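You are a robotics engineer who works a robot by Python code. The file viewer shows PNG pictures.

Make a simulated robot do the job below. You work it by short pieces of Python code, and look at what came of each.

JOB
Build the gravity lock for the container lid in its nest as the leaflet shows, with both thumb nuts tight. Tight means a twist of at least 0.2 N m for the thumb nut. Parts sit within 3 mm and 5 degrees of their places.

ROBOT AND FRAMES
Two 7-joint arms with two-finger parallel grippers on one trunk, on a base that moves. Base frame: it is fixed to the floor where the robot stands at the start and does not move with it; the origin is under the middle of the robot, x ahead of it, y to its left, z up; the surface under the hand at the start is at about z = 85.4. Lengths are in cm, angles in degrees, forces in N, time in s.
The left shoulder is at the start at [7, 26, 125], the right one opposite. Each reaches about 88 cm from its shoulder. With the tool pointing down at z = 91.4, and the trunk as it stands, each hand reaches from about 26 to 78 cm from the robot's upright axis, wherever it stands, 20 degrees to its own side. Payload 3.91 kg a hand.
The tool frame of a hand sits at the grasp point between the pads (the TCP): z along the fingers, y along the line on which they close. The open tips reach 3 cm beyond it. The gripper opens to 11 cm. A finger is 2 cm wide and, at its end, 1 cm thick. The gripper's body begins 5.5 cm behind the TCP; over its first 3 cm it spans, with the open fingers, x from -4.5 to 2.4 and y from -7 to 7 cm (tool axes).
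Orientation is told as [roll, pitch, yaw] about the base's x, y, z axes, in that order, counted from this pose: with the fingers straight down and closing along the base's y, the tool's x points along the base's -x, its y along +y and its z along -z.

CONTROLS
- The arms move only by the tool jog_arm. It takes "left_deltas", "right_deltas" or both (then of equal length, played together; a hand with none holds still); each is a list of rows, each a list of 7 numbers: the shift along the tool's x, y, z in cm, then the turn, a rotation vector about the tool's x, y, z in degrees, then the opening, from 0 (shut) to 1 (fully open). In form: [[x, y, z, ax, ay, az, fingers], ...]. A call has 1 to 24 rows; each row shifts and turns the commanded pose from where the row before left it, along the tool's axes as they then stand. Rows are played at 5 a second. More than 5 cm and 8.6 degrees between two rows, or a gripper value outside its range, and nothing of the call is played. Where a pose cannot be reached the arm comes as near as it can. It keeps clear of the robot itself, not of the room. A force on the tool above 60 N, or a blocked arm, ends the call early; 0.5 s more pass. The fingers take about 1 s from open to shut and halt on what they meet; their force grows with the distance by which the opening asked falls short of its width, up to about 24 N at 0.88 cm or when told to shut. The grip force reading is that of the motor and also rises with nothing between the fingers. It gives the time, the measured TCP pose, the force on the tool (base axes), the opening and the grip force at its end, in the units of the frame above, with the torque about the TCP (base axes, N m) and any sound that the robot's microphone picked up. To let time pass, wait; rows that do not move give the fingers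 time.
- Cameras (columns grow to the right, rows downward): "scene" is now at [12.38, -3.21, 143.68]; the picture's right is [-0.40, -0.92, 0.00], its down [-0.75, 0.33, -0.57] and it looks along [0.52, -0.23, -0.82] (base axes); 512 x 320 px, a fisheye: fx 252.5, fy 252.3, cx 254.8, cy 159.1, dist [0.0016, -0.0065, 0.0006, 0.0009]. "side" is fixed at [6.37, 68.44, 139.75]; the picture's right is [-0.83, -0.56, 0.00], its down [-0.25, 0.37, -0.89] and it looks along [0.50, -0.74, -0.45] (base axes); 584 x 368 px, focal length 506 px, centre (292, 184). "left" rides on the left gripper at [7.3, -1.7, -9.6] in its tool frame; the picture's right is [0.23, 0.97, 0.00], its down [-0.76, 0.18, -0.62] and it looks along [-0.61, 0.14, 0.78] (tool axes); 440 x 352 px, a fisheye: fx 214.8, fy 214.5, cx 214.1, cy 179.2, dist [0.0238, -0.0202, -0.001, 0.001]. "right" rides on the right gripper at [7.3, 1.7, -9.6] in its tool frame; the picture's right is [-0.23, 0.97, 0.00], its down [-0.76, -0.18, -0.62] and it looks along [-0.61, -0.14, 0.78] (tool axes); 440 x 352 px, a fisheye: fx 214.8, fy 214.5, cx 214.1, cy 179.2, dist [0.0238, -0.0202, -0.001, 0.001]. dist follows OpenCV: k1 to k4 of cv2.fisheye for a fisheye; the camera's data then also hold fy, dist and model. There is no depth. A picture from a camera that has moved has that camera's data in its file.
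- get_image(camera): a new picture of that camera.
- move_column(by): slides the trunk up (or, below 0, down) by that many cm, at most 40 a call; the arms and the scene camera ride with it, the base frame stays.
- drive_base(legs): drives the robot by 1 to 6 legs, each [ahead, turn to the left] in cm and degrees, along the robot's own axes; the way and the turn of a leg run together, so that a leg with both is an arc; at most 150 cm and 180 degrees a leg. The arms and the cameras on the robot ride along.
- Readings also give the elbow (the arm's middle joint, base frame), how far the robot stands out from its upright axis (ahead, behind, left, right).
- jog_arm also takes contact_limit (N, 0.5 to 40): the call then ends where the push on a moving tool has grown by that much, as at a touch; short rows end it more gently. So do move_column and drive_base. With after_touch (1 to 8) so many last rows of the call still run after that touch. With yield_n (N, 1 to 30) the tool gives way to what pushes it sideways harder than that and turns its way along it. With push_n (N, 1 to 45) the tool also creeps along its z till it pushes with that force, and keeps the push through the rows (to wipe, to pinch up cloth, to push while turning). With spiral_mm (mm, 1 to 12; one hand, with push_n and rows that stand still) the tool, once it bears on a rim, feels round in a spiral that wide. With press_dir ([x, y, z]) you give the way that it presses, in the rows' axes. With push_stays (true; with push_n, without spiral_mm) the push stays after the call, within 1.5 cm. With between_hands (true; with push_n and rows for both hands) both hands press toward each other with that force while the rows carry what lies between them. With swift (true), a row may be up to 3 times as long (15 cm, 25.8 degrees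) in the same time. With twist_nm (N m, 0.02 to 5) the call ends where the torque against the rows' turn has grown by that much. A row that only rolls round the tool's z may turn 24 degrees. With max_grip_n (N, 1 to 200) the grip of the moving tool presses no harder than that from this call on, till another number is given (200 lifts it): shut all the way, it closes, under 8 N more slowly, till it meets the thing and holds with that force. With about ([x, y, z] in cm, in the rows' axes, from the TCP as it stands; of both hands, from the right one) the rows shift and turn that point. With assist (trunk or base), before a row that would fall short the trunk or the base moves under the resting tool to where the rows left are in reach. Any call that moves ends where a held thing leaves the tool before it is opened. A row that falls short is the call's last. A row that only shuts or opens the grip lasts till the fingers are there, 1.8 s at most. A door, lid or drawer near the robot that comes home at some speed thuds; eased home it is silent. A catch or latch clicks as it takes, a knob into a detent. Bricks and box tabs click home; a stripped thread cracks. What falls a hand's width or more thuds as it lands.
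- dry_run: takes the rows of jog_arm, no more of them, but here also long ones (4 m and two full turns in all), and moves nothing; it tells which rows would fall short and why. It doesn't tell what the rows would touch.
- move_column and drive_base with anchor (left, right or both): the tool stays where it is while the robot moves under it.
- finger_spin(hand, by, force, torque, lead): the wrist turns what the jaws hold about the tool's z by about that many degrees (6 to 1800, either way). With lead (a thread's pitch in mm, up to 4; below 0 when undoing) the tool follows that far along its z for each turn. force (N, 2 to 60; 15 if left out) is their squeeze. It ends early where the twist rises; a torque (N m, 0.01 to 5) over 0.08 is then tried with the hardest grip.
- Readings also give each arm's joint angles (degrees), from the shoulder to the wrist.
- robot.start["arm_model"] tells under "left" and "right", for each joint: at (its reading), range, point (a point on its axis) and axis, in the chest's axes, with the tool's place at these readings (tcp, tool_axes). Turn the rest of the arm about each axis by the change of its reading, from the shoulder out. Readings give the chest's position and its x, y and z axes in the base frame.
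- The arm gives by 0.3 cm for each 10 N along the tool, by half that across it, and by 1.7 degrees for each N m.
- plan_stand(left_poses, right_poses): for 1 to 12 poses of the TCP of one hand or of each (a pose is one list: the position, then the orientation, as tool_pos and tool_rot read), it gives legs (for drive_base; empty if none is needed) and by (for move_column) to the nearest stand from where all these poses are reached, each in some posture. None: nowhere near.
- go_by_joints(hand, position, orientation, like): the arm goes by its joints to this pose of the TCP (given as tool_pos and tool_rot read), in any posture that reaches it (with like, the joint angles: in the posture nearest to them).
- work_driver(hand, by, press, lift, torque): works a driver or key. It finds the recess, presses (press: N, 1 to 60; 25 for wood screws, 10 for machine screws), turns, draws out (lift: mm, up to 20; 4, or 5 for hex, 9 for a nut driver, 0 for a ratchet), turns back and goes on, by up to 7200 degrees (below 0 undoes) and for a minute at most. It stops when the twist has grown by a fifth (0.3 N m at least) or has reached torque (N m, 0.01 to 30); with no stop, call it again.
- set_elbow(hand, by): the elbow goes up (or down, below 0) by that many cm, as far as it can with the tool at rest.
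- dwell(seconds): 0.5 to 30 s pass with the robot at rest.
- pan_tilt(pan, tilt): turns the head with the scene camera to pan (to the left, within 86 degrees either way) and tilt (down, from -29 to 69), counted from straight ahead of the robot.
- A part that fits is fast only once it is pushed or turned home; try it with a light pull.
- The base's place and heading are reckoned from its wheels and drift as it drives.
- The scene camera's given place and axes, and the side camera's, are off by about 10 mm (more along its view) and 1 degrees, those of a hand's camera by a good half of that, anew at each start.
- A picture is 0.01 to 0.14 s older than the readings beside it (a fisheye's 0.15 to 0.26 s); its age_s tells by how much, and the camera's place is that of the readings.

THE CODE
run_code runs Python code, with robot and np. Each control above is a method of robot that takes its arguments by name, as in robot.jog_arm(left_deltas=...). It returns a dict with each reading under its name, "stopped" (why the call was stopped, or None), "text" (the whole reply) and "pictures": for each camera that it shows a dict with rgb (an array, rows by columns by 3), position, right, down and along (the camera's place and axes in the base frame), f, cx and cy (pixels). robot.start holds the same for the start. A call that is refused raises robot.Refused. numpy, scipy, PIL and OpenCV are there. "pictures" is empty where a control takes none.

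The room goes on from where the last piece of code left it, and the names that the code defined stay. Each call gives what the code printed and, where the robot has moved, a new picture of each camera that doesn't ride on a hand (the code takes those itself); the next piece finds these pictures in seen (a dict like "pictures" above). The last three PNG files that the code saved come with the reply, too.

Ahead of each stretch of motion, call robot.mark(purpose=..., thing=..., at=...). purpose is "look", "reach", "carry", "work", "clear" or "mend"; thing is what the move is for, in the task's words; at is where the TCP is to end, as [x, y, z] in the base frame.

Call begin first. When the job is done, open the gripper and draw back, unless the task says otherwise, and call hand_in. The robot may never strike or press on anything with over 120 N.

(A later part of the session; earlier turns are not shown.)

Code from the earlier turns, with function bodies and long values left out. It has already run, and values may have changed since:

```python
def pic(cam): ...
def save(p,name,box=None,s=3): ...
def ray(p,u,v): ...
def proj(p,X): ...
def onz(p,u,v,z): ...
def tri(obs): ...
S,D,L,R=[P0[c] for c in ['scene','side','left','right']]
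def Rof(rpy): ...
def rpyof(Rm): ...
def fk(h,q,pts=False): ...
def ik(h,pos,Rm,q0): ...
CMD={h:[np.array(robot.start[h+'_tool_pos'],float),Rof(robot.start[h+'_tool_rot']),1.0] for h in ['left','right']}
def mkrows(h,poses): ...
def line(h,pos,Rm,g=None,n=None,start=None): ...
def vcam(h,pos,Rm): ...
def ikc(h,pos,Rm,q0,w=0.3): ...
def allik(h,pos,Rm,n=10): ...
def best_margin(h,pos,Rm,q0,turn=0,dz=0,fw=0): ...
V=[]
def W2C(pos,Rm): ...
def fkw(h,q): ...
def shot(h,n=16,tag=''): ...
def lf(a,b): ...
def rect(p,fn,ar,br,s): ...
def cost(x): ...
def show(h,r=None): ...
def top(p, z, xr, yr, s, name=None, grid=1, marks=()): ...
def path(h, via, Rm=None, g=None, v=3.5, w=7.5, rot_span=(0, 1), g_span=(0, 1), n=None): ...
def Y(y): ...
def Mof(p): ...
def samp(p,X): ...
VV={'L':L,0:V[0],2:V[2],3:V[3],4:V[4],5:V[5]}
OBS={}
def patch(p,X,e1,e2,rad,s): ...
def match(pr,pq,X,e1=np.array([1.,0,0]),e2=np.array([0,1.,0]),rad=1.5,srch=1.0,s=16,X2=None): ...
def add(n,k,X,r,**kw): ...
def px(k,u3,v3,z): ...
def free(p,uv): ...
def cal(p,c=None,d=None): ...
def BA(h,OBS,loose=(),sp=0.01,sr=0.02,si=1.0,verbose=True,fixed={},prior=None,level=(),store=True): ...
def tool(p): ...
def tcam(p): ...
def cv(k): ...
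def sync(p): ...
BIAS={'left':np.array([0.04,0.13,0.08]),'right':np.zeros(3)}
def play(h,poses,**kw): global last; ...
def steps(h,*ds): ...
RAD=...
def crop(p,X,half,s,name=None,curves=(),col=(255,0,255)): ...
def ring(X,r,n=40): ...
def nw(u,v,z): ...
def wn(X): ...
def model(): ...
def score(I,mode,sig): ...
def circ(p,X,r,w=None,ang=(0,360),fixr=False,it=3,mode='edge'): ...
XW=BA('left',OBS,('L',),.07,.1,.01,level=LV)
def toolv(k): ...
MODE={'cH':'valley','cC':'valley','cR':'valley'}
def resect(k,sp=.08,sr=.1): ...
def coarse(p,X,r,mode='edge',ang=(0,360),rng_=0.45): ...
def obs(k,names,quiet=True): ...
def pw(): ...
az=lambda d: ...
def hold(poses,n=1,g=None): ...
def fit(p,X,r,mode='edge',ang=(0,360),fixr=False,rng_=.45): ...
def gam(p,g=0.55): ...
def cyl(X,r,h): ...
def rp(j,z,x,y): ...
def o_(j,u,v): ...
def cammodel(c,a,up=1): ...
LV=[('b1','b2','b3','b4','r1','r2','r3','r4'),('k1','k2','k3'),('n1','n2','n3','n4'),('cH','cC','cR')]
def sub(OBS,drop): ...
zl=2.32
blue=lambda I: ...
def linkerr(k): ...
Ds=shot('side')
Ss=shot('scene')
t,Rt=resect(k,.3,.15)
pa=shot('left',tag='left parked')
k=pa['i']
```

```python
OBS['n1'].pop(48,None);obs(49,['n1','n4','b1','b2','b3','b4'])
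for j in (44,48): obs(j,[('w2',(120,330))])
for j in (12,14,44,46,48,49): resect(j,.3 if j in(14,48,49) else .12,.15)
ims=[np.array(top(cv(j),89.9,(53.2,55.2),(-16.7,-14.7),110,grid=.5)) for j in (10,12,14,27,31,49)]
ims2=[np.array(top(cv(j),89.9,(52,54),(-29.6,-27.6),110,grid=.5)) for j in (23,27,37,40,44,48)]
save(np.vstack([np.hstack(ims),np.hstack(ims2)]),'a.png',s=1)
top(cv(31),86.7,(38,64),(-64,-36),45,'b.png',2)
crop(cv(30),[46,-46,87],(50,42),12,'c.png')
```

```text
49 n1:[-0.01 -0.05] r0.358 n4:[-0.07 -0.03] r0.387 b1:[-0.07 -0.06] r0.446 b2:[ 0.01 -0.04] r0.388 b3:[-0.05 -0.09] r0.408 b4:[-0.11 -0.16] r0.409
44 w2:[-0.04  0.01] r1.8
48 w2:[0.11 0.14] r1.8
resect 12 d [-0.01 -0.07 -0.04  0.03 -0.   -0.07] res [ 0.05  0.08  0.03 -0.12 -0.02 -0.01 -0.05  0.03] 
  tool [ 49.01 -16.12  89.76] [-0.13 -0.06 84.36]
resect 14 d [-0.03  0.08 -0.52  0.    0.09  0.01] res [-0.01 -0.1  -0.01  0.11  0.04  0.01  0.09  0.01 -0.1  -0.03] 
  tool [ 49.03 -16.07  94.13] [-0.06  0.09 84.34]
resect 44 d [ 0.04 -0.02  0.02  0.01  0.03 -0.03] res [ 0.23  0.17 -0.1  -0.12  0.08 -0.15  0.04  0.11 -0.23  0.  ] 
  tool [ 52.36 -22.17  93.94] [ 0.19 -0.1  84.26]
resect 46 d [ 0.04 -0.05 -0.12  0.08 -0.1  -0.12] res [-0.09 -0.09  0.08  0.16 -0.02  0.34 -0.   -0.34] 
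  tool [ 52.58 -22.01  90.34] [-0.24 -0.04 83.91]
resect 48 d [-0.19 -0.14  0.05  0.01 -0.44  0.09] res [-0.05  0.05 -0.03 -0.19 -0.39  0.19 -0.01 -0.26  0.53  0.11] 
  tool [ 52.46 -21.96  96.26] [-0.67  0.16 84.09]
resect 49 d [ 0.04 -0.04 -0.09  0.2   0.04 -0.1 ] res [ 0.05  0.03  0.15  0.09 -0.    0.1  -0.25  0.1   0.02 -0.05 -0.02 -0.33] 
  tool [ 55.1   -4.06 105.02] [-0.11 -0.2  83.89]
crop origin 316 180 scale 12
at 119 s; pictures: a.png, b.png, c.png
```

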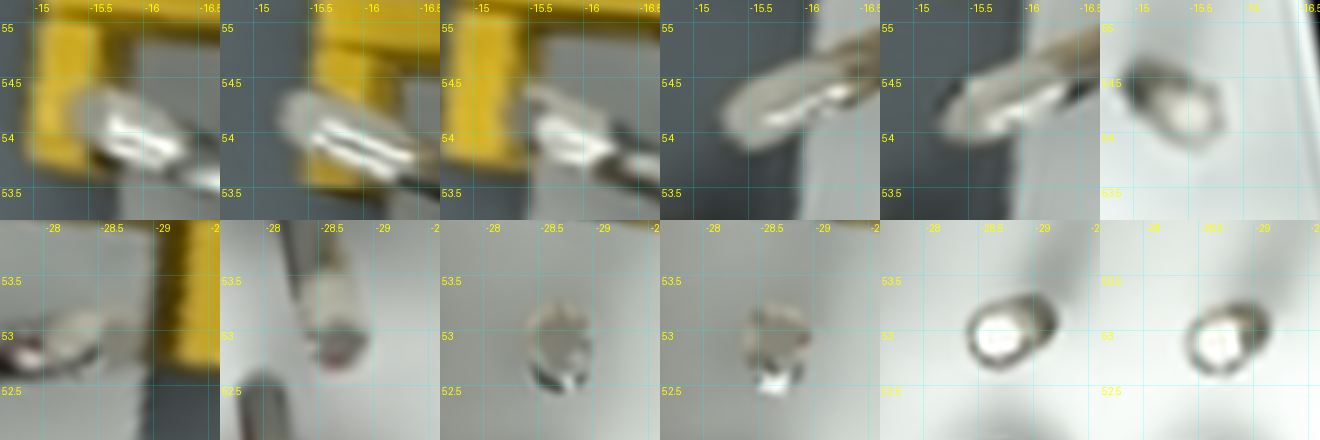

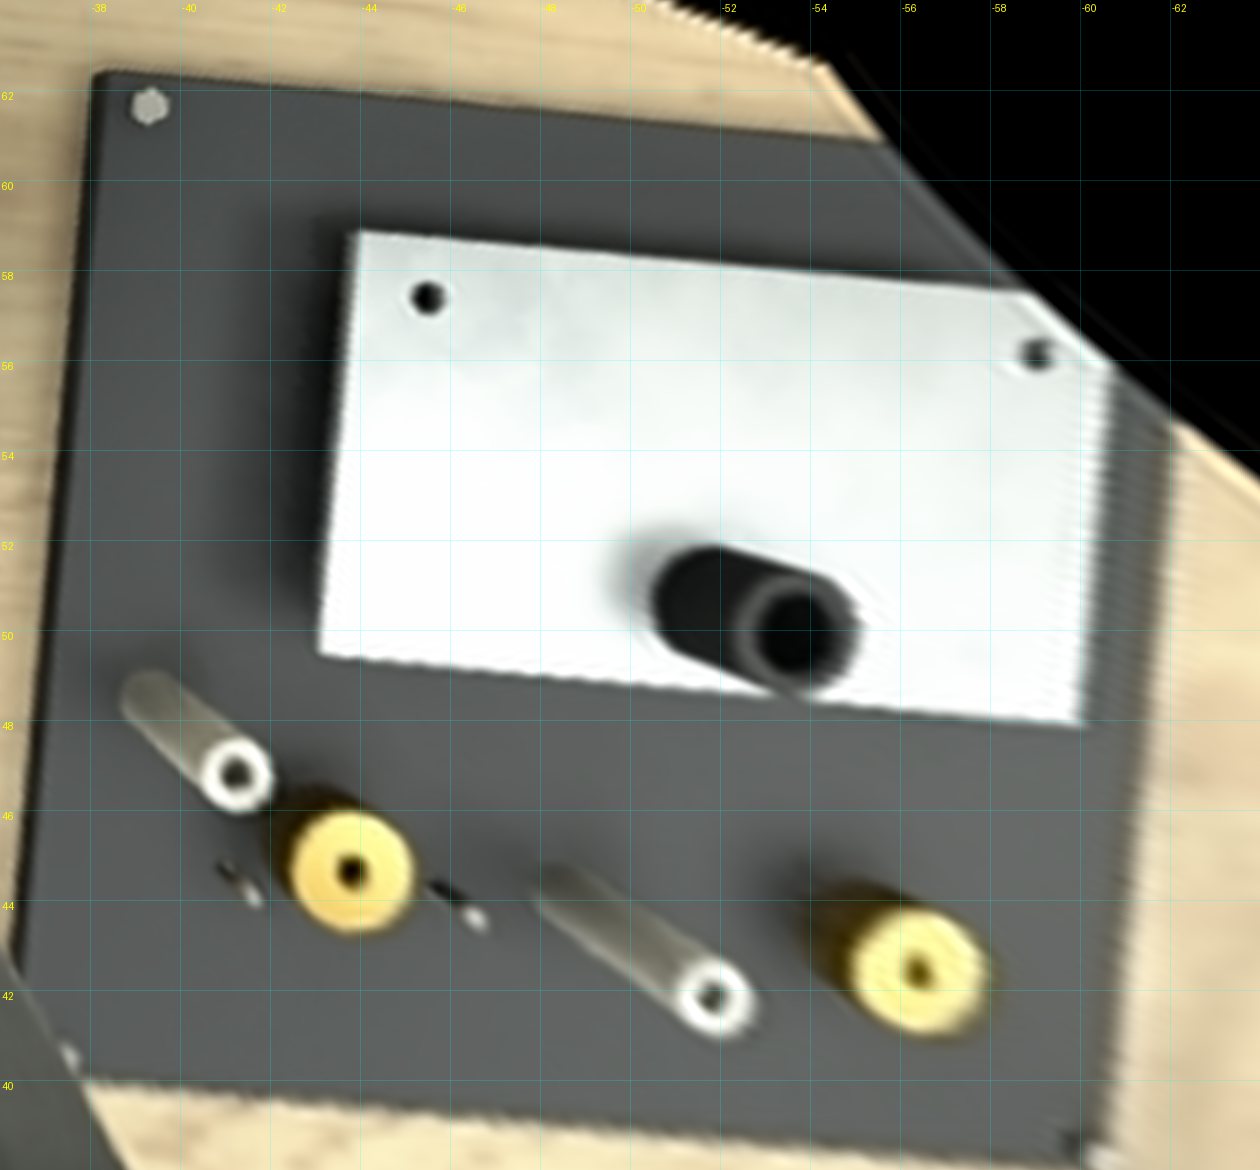

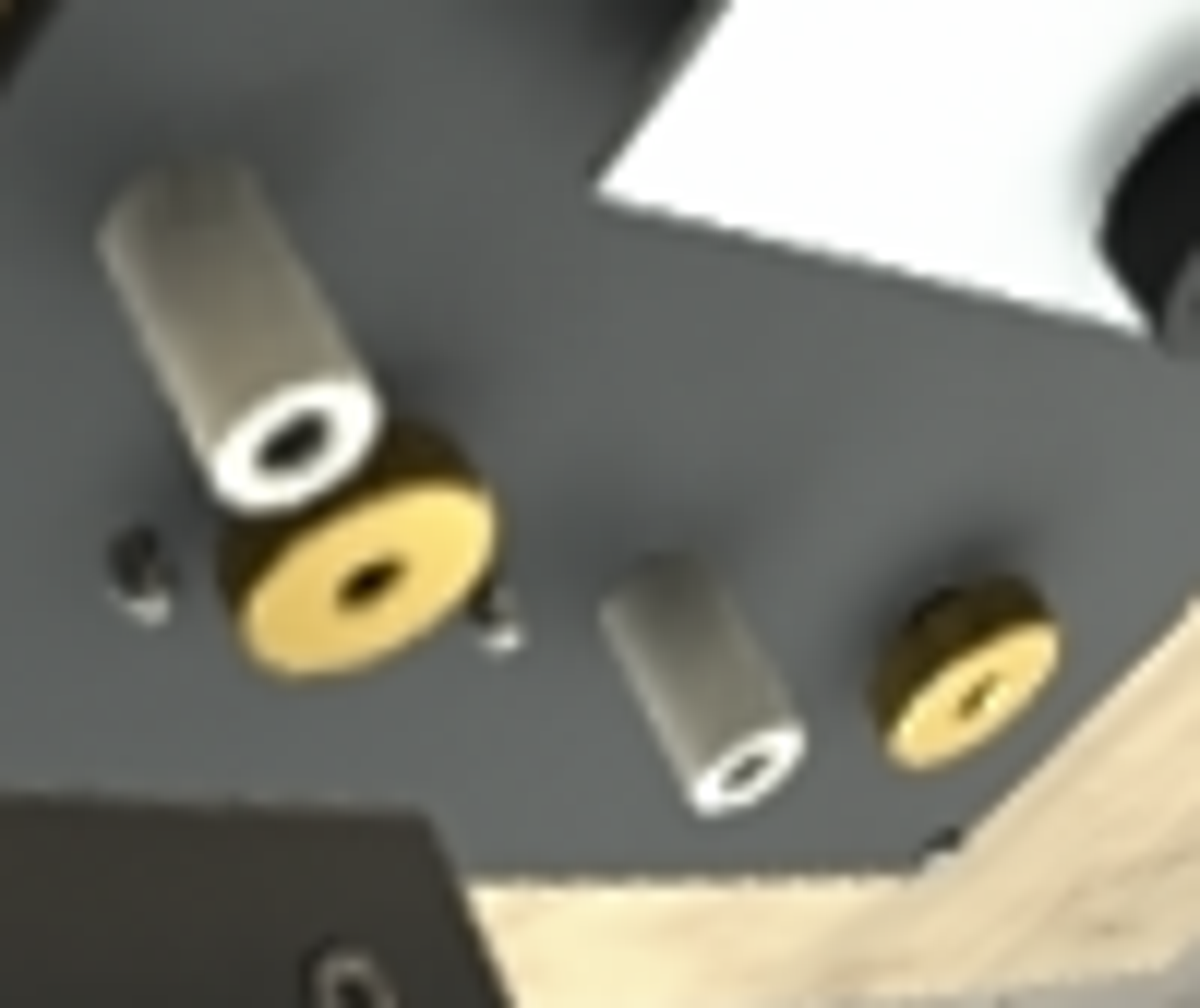

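```python
XW['S1']=np.array([54.15,-15.48,89.9]);XW['S2']=np.array([52.92,-28.62,89.9])
robot.mark(purpose="reach",thing="first spacer",at=[47.9,-39.9,89.5])
last=robot.drive_base(legs=[[0,18]]);print(last['text'])
HEAD=az(last['chest axes'][0])
for h in CMD: CMD[h]=[np.array(last[h+'_tool_pos']),Rof(last[h+'_tool_rot']),1.0]
pa=shot('right',tag='right turned');save(pa,'a.png')
q0=np.array(last['right_joint angles']);pa_,Ra=np.array([47.9,-39.9,104]),Y(174.6)
for qq in ([100,35,-120,100,-65,5,-10],[120,40,-140,105,-50,20,-10]):
    q1,e=ikc('right',*W2C(pa_,Ra),qq);print(q1,e)
for t in np.linspace(0,1,11):
    p_,R_,PP=fkw('right',q0+(q1-q0)*t);print(round(t,1),p_.round(),R_[:,2],PP[3].round())
```

```text
t: 120.7
left_tool_pos: [53.63, 12.87, 105.23]
left_tool_rot: [0.0, 0.0, 101.7]
left_force: [0.0, 0.1, -0.2]
left_ft_torque: [0.02, -0.03, 0.01]
left_grip_width: 11.0
left_grasp_force: 0.1
left_joint angles: [114.0, 29.9, -114.3, 109.2, -72.0, 15.6, -80.7]
left_elbow: [45.85, 34.77, 137.63]
right_tool_pos: [34.56, -41.7, 112.01]
right_tool_rot: [0.1, 0.0, -10.3]
right_force: [0.4, -0.8, -0.6]
right_ft_torque: [-0.01, -0.01, -0.05]
right_grip_width: 11.02
right_grasp_force: 0.1
right_joint angles: [-30.9, 139.7, 30.6, 128.1, -54.4, 24.6, 162.8]
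right_elbow: [15.54, -52.89, 149.33]
trunk travel left (down, up): [-75.9, 18.1]
robot x, y, heading: [0.0, 0.18, -10.2]
stands out: [57.4, 28.4, 49.7, 57.4]
chest position: [-0.11, -0.06, 124.94]
chest axes: [[0.9841, -0.1777, 0.0], [0.1777, 0.9841, 0.0011], [-0.0002, -0.0011, 1.0]]
head pan, tilt: [8.1, 55.0]
[ 116.64   34.95 -125.65   99.46  -67.18   18.13  -33.48] 0.001910281894381245
[ 116.63   34.95 -125.65   99.46  -67.18   18.13  -33.48] 0.0019101738159281604
0.0 [ 35. -42. 112.] [ 0. -0. -1.] [ 15. -53. 149.]
0.1 [ 32. -50. 114.] [ 0.11  0.04 -0.99] [  7. -57. 148.]
0.2 [ 29. -55. 112.] [ 0.2   0.12 -0.97] [ -0. -60. 143.]
0.3 [ 28. -57. 108.] [ 0.27  0.24 -0.93] [ -4. -63. 136.]
0.4 [ 28. -55. 103.] [ 0.3   0.38 -0.87] [ -4. -64. 129.]
0.5 [ 31. -50.  99.] [ 0.28  0.51 -0.81] [ -0. -65. 123.]
0.6 [ 35. -45.  97.] [ 0.2   0.59 -0.78] [  6. -64. 120.]
0.7 [ 39. -40.  96.] [ 0.09  0.59 -0.8 ] [ 13. -63. 120.]
0.8 [ 42. -37.  97.] [ 0.    0.49 -0.87] [ 20. -60. 124.]
0.9 [ 45. -37.  99.] [-0.04  0.29 -0.96] [ 26. -56. 130.]
1.0 [ 48. -40. 104.] [ 0.  0. -1.] [ 28. -51. 138.]
at 121 s; pictures: scene, side, a.png
```

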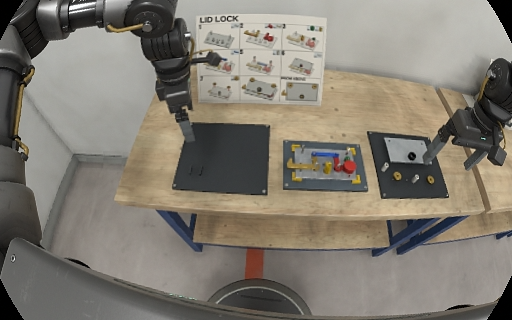

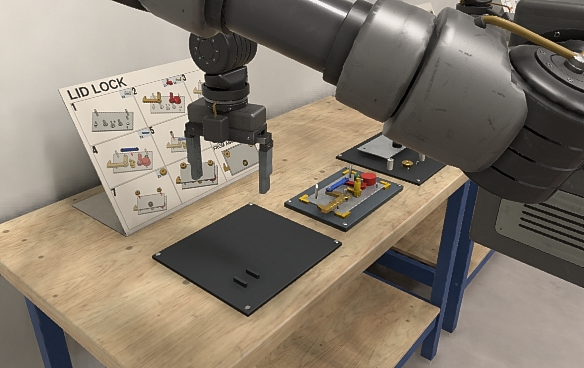

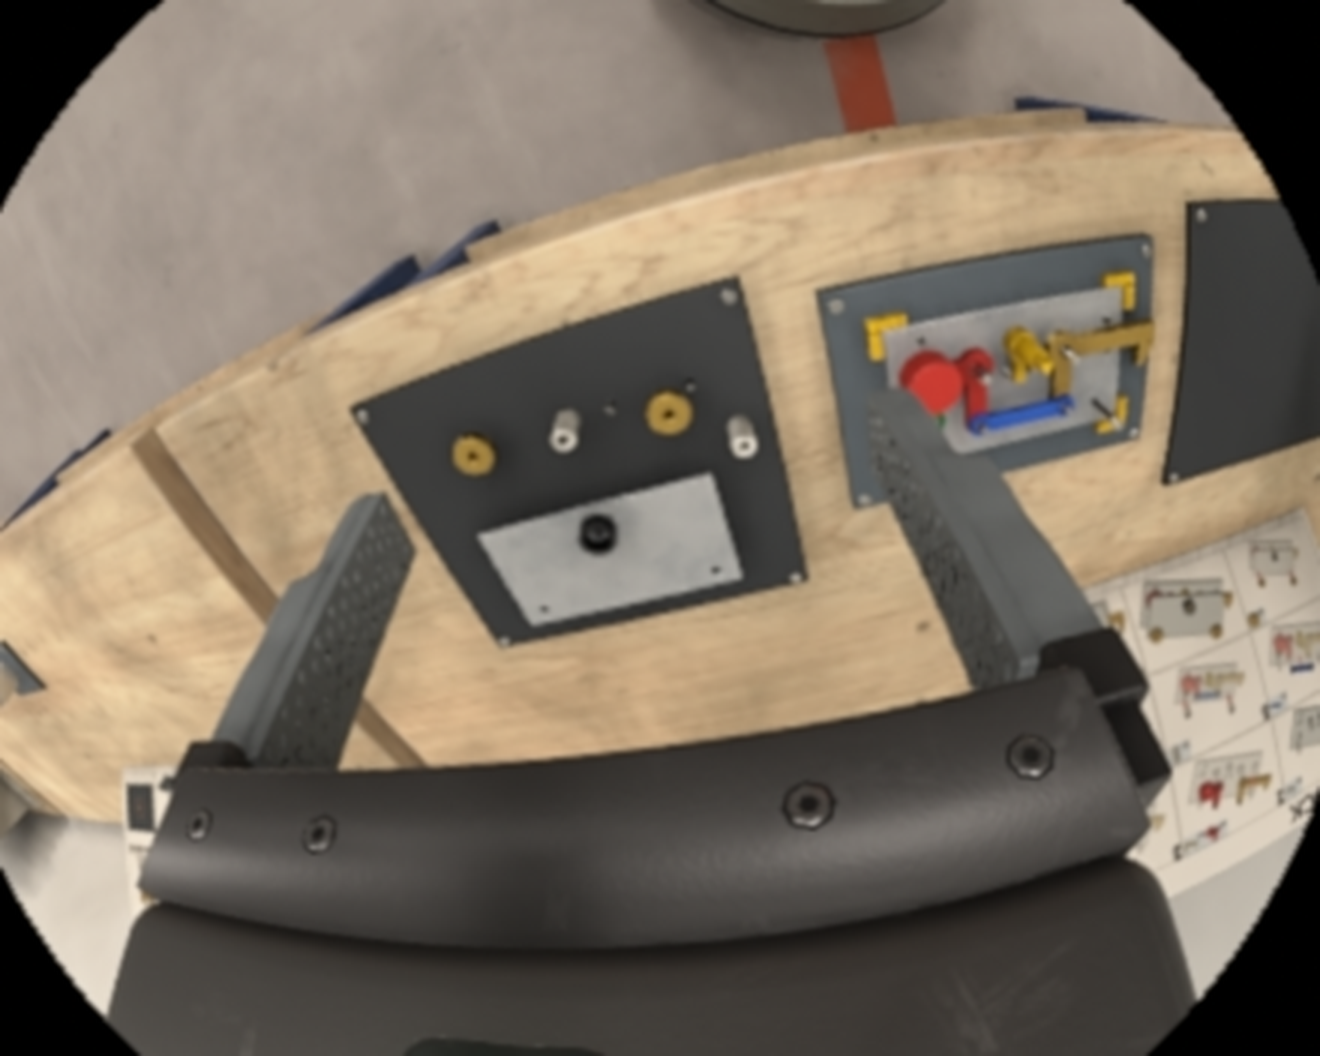

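```python
pa_=np.array([47.9,-39.9,109]);q1,e=ikc('right',*W2C(pa_,Ra),q1);print(q1,min(fkw('right',q0+(q1-q0)*t)[0][2] for t in np.linspace(0,1,21)))
last=robot.go_by_joints(hand='right',position=pa_.tolist(),orientation=rpyof(Ra).tolist(),like=q1.tolist())
CMD['right']=[pa_,Ra,1.0];show('right')
pa=shot('right',tag='right high');sync(pa)
assert not last['stopped']
play('right',hold(path('right',[(47.9,-39.9,94.5)],Ra,0.3,v=3.5),2))
pb=shot('right',tag='over spacer A');sync(pb);print(pa['i'],pb['i'])
save(pa,'a.png');save(pb,'b.png')
```

```text
[ 123.67   33.65 -127.9    99.18  -68.14   24.38  -33.87] 99.20269201059558
t 126.4 stop: None | pos [47.94, -40.0, 109.01] rot [0.1, 0.2, 174.5] F [0.8, -0.2, 0.4] T [0.01, -0.01, 0.01] w 11.02 gf 0.1 
   q [122.5, 34.4, -125.3, 99.0, -70.4, 23.4, -34.3] cmd [ 47.9 -39.9 109. ] [  0.    0.  174.6] chest z 124.99 {}
tool [ 47.99 -40.05 108.94] [  0.05   0.16 174.42] minus cmd [ 0.09 -0.15 -0.06]
t 128.1 stop: None | pos [47.91, -39.88, 94.4] rot [0.0, 0.0, 174.6] F [0.8, -0.7, -0.7] T [-0.03, 0.0, 0.01] w 3.25 gf 0.0 
   q [104.1, 35.0, -124.5, 96.8, -62.7, 8.4, -34.6] cmd [ 47.9 -39.9  94.5] [  0.    0.  174.6] chest z 125.0 {'left_mean force': [-0.25, -0.07, 0.41], 'right_mean force': [0.23, -0.01, 0.06], "right joints allow a turn about the tool's z of": [210.0, -140.0]}
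tool [ 47.76 -39.9   94.28] [  0.21  -0.02 174.42] minus cmd [-0.14  0.   -0.22]
51 52
at 128 s; pictures: scene, side, a.png, b.png
```

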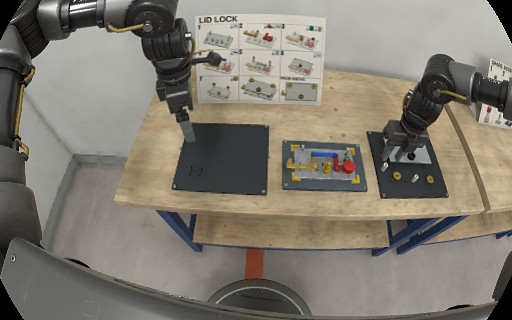

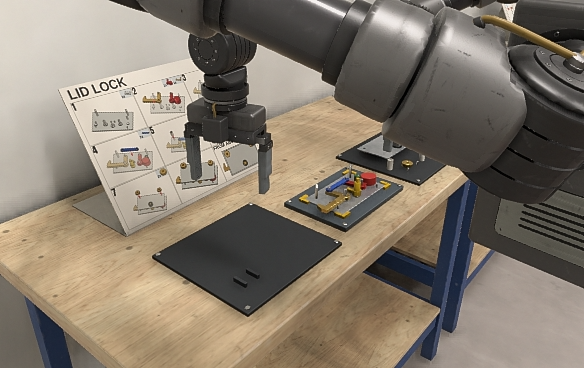

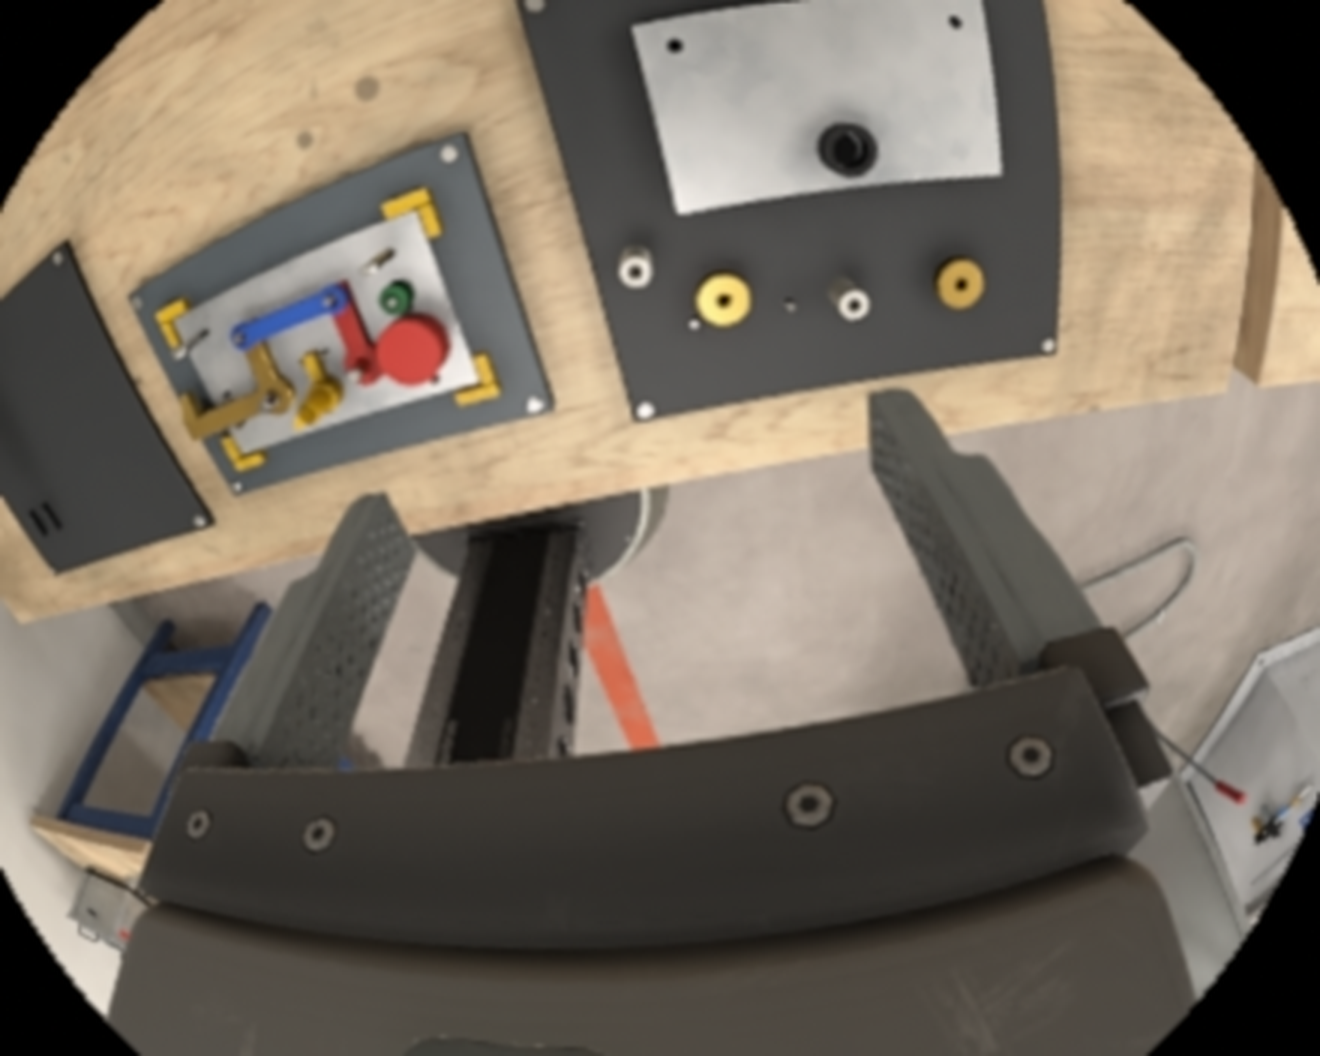

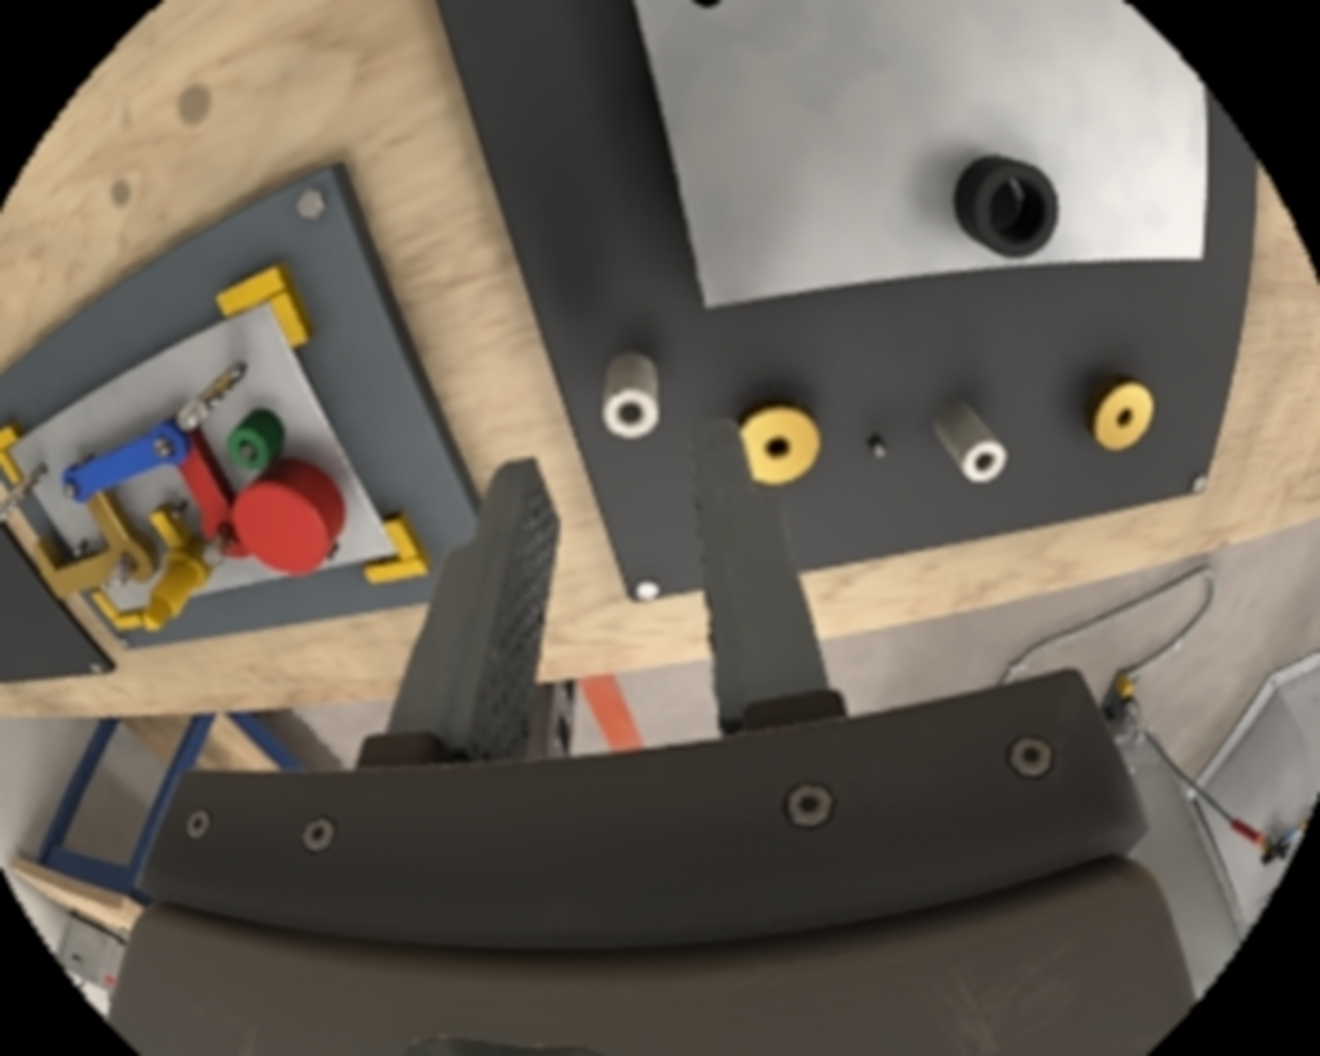

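```python
VV['R']=R
for j in (1,50,51,52): VV[j]=V[j]
OBSL=OBS;OBS={}
RAD.update(sA=.33,sB=.33,nA=.32,nB=.32,h1=.36,h2=.36,bo=.95)
for n in ('sA','sB','nA','nB','h1','h2'): MODE[n]='up'
Z0=dict(r1=85.9,r2=85.9,r3=85.9,r4=85.9,sA=88.1,sB=88.1,nA=86.7,nB=86.7,h1=87.2,h2=87.2)
HP={'R':dict(r1=(629,544),r3=(212,316),r4=(571,226),n1=(1022,438),n2=(706,466),n3=(684,247),n4=(1051,239),b2=(1066,498),b3=(1123,213),k2=(758,510),k3=(818,491),sA=(569,383),sB=(386,354),nA=(497,342),nB=(305,366),h1=(540,520)),
50:dict(r1=(796,577),r2=(505,640),r3=(363,415),r4=(729,296),n1=(1134,432),n2=(864,499),n3=(836,305),n4=(1145,249),b2=(1174,477),b3=(1201,214),sA=(744,446),sB=(564,440),nA=(669,414),nB=(473,457),h1=(716,569),h2=(544,609)),
51:dict(r3=(1049,345),r4=(646,410),n1=(139,302),n2=(449,153),n3=(534,404),n4=(238,486),b2=(58,258),b3=(200,521),k2=(366,89),k3=(305,140),sA=(635,271),sB=(854,305),nA=(723,300),nB=(961,284),h1=(675,45),h2=(955,21)),
52:dict(r3=(1199,483),r4=(647,590),n2=(311,204),k2=(193,104),k3=(121,192),sA=(631,413),sB=(984,461),nA=(778,446),nB=(1124,416))}
for j,o in HP.items():
    p=cal(VV[j]);s=''
    for n,(u,v) in o.items():
        z=Z0.get(n) or XW[n][2];X0=px(j,u,v,z);X,r,e=fit(p,X0,RAD[n],MODE.get(n,'edge'),rng_=.1)
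        if np.linalg.norm(proj(p,X)-proj(p,X0))<0.9: OBS.setdefault(n,{})[j]=proj(p,X)
        else: s+=' '+n
    print(j,'rejected',s)
FIX={n:XW[n].copy() for n in ['r1','r4','n1','n2','n3','n4','b2','b3','k2','k3','w2']}
XW.update(BA('right',OBS,('R',),.1,.15,.01,fixed=FIX,level=LV));print({n:XW[n].round(2).tolist() for n in Z0})
t,Rt=toolv(52);print(t,rpyof(Rt),Rt.T@(XW['sA']-t))
save(np.hstack([np.array(top(gam(tcam(V[j])),2.9,(-2,2),(-7,7),50,grid=1)) for j in (51,52)]),'a.png',s=1)
top(cv(51),87.2,(40,61),(-62,-37),50,'b.png',1)
```

```text
R rejected 
50 rejected 
51 rejected 
52 rejected 
code17:23: RuntimeWarning: Mean of empty slice.
  return np.concatenate(r+r2+[c[:6]/0.7,c[6:]/si]+[(X[g,2]-X[g,2].mean())/0.03 for g in lv]+([prior(c)] if prior else []))
numpy/_core/_methods.py:144: RuntimeWarning: invalid value encountered in scalar divide
  ret = ret.dtype.type(ret / rcount)
cost 63.8 cal [0.38, 0.653, 0.515, 0.209, -0.329, -0.248, 0.001, 0.0, -0.001, 0.0] sd [0.09, 0.07, 0.07, 0.09, 0.12, 0.1, 0.01, 0.01, 0.01, 0.01]
50 15 med px 0.13 max 1.26 r3 [ 0.09  0.08 -0.05  0.02 -0.14  0.08]
51 16 med px 0.05 max 0.57 n4 [-0.02  0.01 -0.04  0.08  0.01 -0.09]
52 9 med px 0.05 max 0.67 n2 [ 0.12  0.05  0.03 -0.04 -0.15  0.03]
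R 16 med px 0.11 max 0.55 n2 [-0.06 -0.03  0.05 -0.02 -0.02 -0.08]
Traceback (most recent call last):
  File "code63", line 20, in <module>
    XW.update(BA('right',OBS,('R',),.1,.15,.01,fixed=FIX,level=LV));print({n:XW[n].round(2).tolist() for n in Z0})
                                                                             ~~^^^
KeyError: 'r2'
at 128 s; pictures: none, as the robot has not moved
```

```python
LV=LV[:3]
print({n:XW[n].round(2).tolist() for n in Z0 if n in XW})
t,Rt=toolv(52);print(t,rpyof(Rt),Rt.T@(XW['sA']-t),np.linalg.norm(XW['h1']-XW['h2']))
for n in ('sA','sB','nA','nB','h1'): print(n,fit(cv(31),XW[n],RAD[n],'up',rng_=.3))
save(np.vstack([np.array(top(gam(tcam(V[j])),2.9,(-2,2),(-7,7),90,grid=1)) for j in (51,52)]),'a.png',s=1)
top(cv(51),XW['h1'][2],(40,61),(-62,-37),50,'b.png',1)
```

```text
{'r1': [61.75, -39.88, 85.9], 'r3': [37.3, -62.03, 85.87], 'r4': [39.57, -37.83, 85.91], 'sA': [47.86, -40.04, 88.24], 'sB': [43.27, -49.77, 88.19], 'nA': [44.79, -43.63, 86.93], 'nB': [42.58, -56.12, 86.9], 'h1': [57.4, -45.06, 87.23], 'h2': [56.18, -58.26, 87.11]}
[ 47.91 -39.86  94.29] [  0.24   0.13 174.46] [-0.04  0.16  6.05] 13.254480684577521
sA (array([ 47.89, -39.99,  88.24]), 0.311, 0.018)
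sB (array([ 43.31, -49.72,  88.19]), 0.283, 0.012)
nA (array([ 44.83, -43.6 ,  86.93]), 0.328, 0.012)
nB (array([ 42.53, -56.06,  86.9 ]), 0.295, 0.013)
h1 (array([ 57.44, -44.95,  87.23]), 0.345, 0.006)
at 128 s; pictures: a.png, b.png
```

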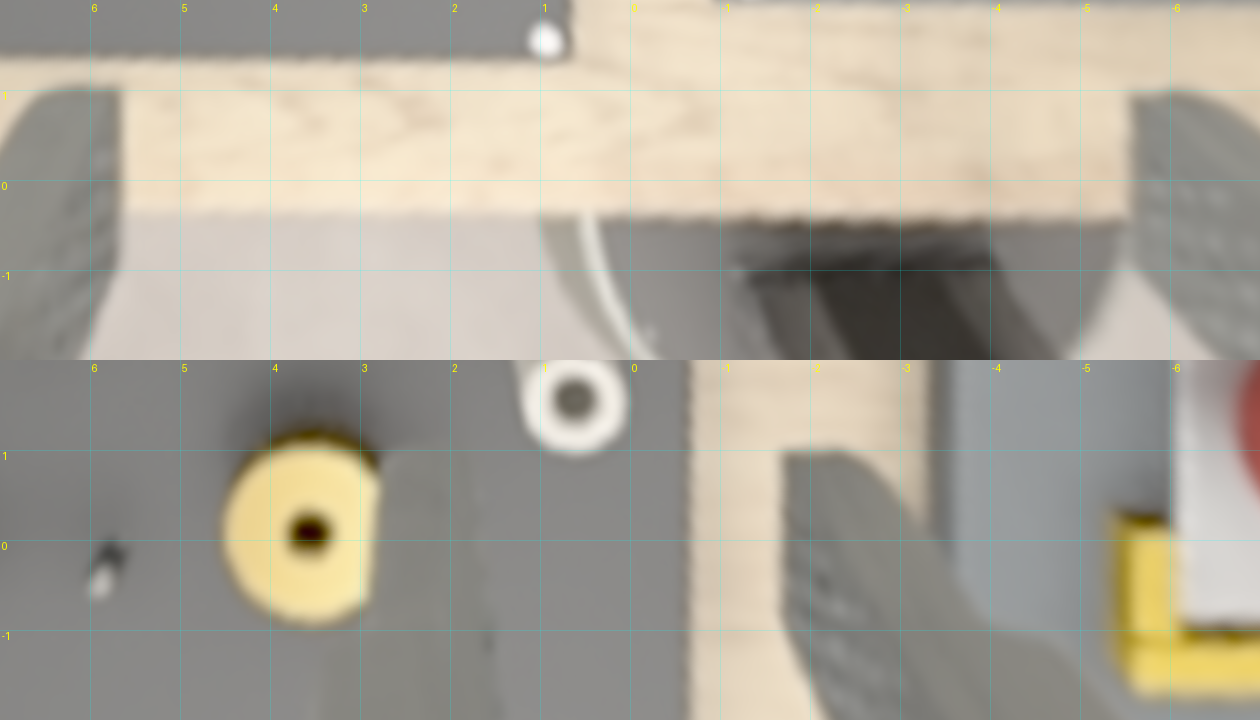

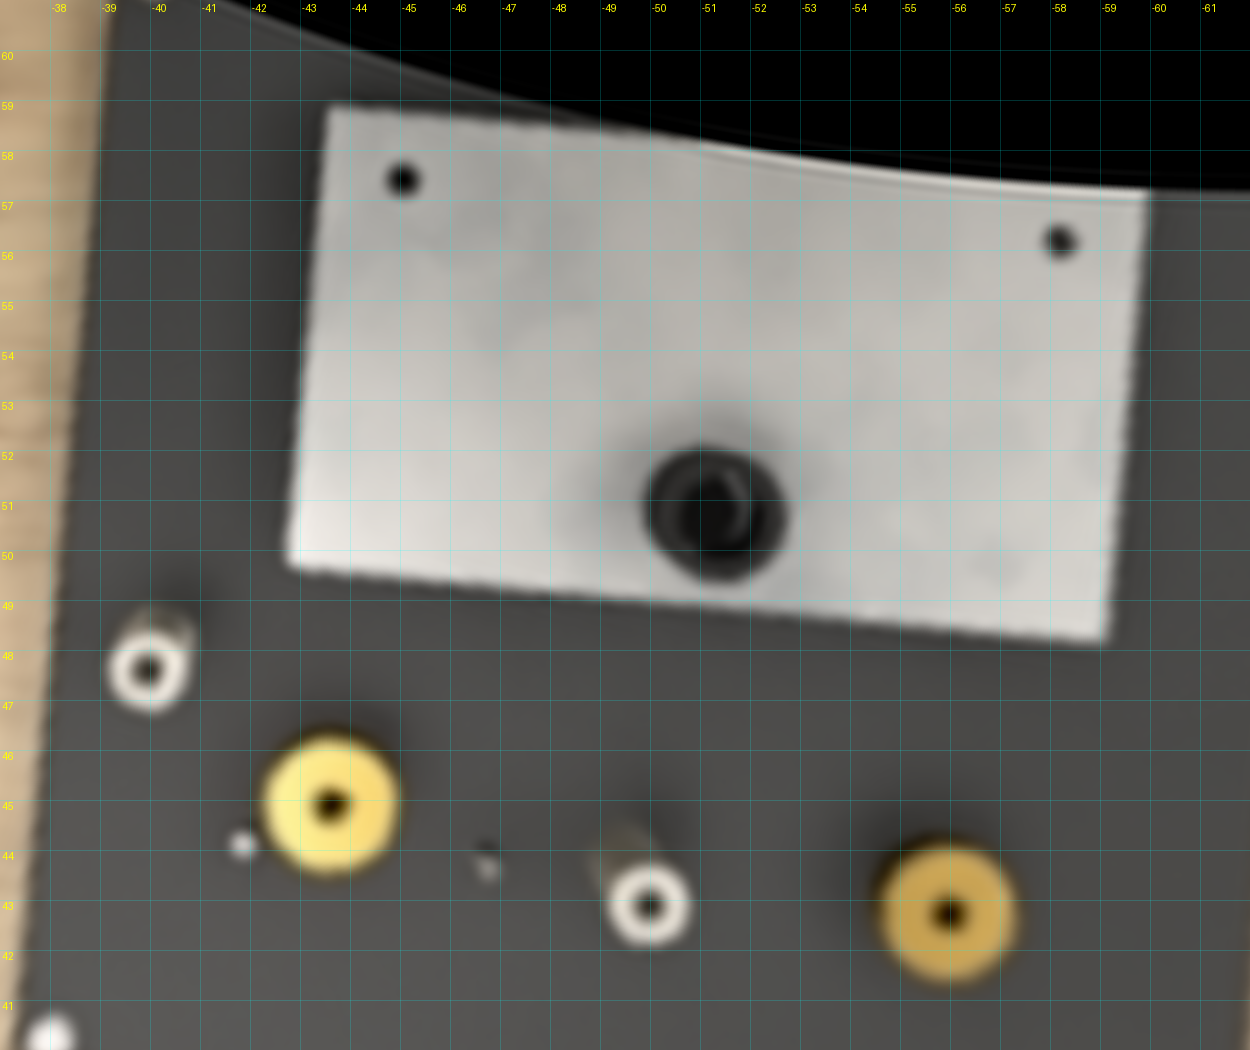

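```python
H='right';BIAS[H]=np.array([0.0,0.0,0.1])
# which landmarks are in free view
def visible(k,n):
    p=cal(V[k]);t,Rt=tool(V[k]);uv=proj(p,ring(XW[n],RAD[n]+.25,8))
    if (uv[:,1]<2).any() or (np.hypot(uv[:,0]-214,uv[:,1]-179)>232).any() or (uv[:,0]<2).any() or (uv[:,0]>437).any(): return False
    if (uv[:,1]>np.interp(uv[:,0],[0,60,215,360,440],[250,250,240,215,215])).any(): return False
    c=Rt.T@(p['position']-t);w=V[k]['rd'][V[k]['h']+'_grip_width']/2
    for X in ring(XW[n],RAD[n]+.2,8):
        d=Rt.T@(X-t)-c
        for z in np.linspace(-5,3,33):
            q=c+d*(z-c[2])/d[2]
            if abs(q[0])<1.15 and w-.1<abs(q[1])<w+(1.2 if z>.5 else 1.7): return False
    return True
LM=['n1','n2','n3','n4','k2','k3','r1','r3','r4','b2','b3']
def loc(tag,extra=(),sp=.12,sr=.15,n=16):
    p=shot(H,n,tag=tag);k=p['i'];c=cal(p)['position']
    obs(k,[n for n in LM if visible(k,n) and np.linalg.norm((XW[n]-c)[:2])<1.75*(c[2]-86)]+list(extra));t,Rt=resect(k,sp,sr);return p,k,t,Rt
CMD[H][0]=t.copy();gp=XW['sA']-Y(174.6)@[0,.04,0]
play(H,hold(path(H,[(*gp[:2],92.5),(*gp[:2],89.6)],Y(174.6),0.23,v=1.8),2),contact_limit=5)
pa,k,t,Rt=loc('spA astride',['sA','sB','nB']);s0=Rt.T@(XW['sA']-t);print(s0)
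assert np.abs(s0[:2]).max()<.25
play(H,steps(H,(0,0,0,0.0)));assert 1.2<last[H+'_grip_width']<1.7
pb,k,t,Rt=loc('spA gripped',['sB','nB']);zs=t[2]-XW['sA'][2];sT=fit(tcam(pb),[0,0,zs],.33,'up',rng_=.3);print(sT)
CMD[H][0]=t.copy();tg=XW['S2']-Y(174.6)@sT[0]
robot.mark(purpose="carry",thing="first spacer",at=[*tg[:2],90.35])
play(H,hold(path(H,[(*t[:2],97),(*tg[:2],98),(*tg[:2],95.5)],Y(174.6),v=3.5),2))
pc,k,t,Rt=loc('spA hover');print(fit(tcam(pc),[0,0,zs],.33,'up',rng_=.3))
save(pc,'a.png')
save(np.hstack([crop(gam(tcam(q),.8),[0,0,2.8],(16,30),13,None,cyl(sT[0],.75,2.4)+[ring(sT[0],.33)]) for q in (pa,pb,pc)]),'b.png',s=1)
```

```text
t 130.5 stop: None | pos [47.79, -40.05, 89.62] rot [0.1, -0.1, 174.6] F [0.2, -0.3, 0.4] T [0.0, 0.04, -0.02] w 2.56 gf 0.0 
   q [98.3, 34.2, -125.3, 93.3, -59.3, 5.1, -36.5] cmd [ 47.86 -40.    89.6 ] [  0.    0.  174.6] chest z 125.0 {'left_mean force': [-0.6, -0.22, -0.63], 'right_mean force': [-0.07, -0.4, -0.41], "right joints allow a turn about the tool's z of": [210.0, -140.0]}
53 n2:[-0.   -0.03] r0.409 r4:[-0.14  0.04] r0.373 sA:[-0.03 -0.03] r0.319 sB:[-0.09 -0.12] r0.312 nB:[-0.08 -0.15] r0.306
resect 53 d [-0.07  0.04 -0.03 -0.01 -0.31 -0.02] res [ 0.42 -0.08 -0.1  -0.07 -0.02  0.07 -0.15 -0.04 -0.    0.09] 
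  tool [ 47.86 -39.99  89.55] [  0.14   0.33 174.51]
[-0.    0.05  1.31]
t 131.3 stop: None | pos [47.8, -40.05, 89.6] rot [0.0, -0.1, 174.6] F [0.4, -0.5, 0.1] T [0.02, -0.01, 0.02] w 1.34 gf 24.2 
   q [98.3, 34.2, -125.3, 93.3, -59.3, 5.2, -36.5] cmd [ 47.86 -40.    89.6 ] [  0.    0.  174.6] chest z 125.0 {'left_mean force': [-0.06, 0.1, 0.07], 'right_mean force': [-0.26, -0.2, 0.35], "right joints allow a turn about the tool's z of": [210.0, -140.0]}
54 n2:[ 0.01 -0.02] r0.41 sB:[-0.1  -0.11] r0.306 nB:[-0.1  -0.16] r0.307
resect 54 d [-0.01  0.05 -0.07  0.05 -0.03  0.02] res [-0.    0.01  0.   -0.01 -0.01  0.  ] 
  tool [ 47.9  -39.97  89.53] [  0.11   0.03 174.55]
(array([-0.09,  0.06,  1.29]), 0.359, 0.024)
t 133.2 stop: None | pos [52.86, -28.65, 95.45] rot [0.0, -0.1, 174.6] F [-0.5, -0.2, -0.1] T [-0.02, -0.04, 0.01] w 1.34 gf 23.9 
   q [102.1, 19.0, -119.3, 87.9, -65.2, 12.3, -26.2] cmd [ 53.01 -28.57  95.5 ] [  0.    0.  174.6] chest z 124.78 {'left_mean force': [-0.45, -0.18, -0.69], 'right_mean force': [0.32, 0.2, -0.43], "right joints allow a turn about the tool's z of": [200.0, -150.0]}
55 n1:[ 0.01 -0.13] r0.379 n2:[-0.   -0.13] r0.35 n3:[-0.01 -0.07] r0.379 n4:[ 0.14 -0.13] r0.398 k2:[-0.04 -0.09] r0.677 k3:[-0.02 -0.08] r0.469 r4:[-0.02 -0.01] r0.319 BAD b2:[ 0.02 -0.02] r0.404 b3:[ 0.23 -0.26] r0.393
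resect 55 d [ 0.12  0.05 -0.05  0.15  0.28  0.13] res [-0.21  0.02 -0.39  0.52 -0.13 -0.07  0.32  0.19  0.16 -0.34  0.15  0.41  0.05 -0.27  0.06 -0.21] 
  tool [ 52.95 -28.47  95.52] [  0.14  -0.26 174.51]
(array([-0.01,  0.05,  1.29]), 0.315, 0.011)
crop origin 190 130 scale 13
crop origin 190 130 scale 13
crop origin 190 130 scale 13
at 133 s; pictures: scene, side, a.png, b.png
```

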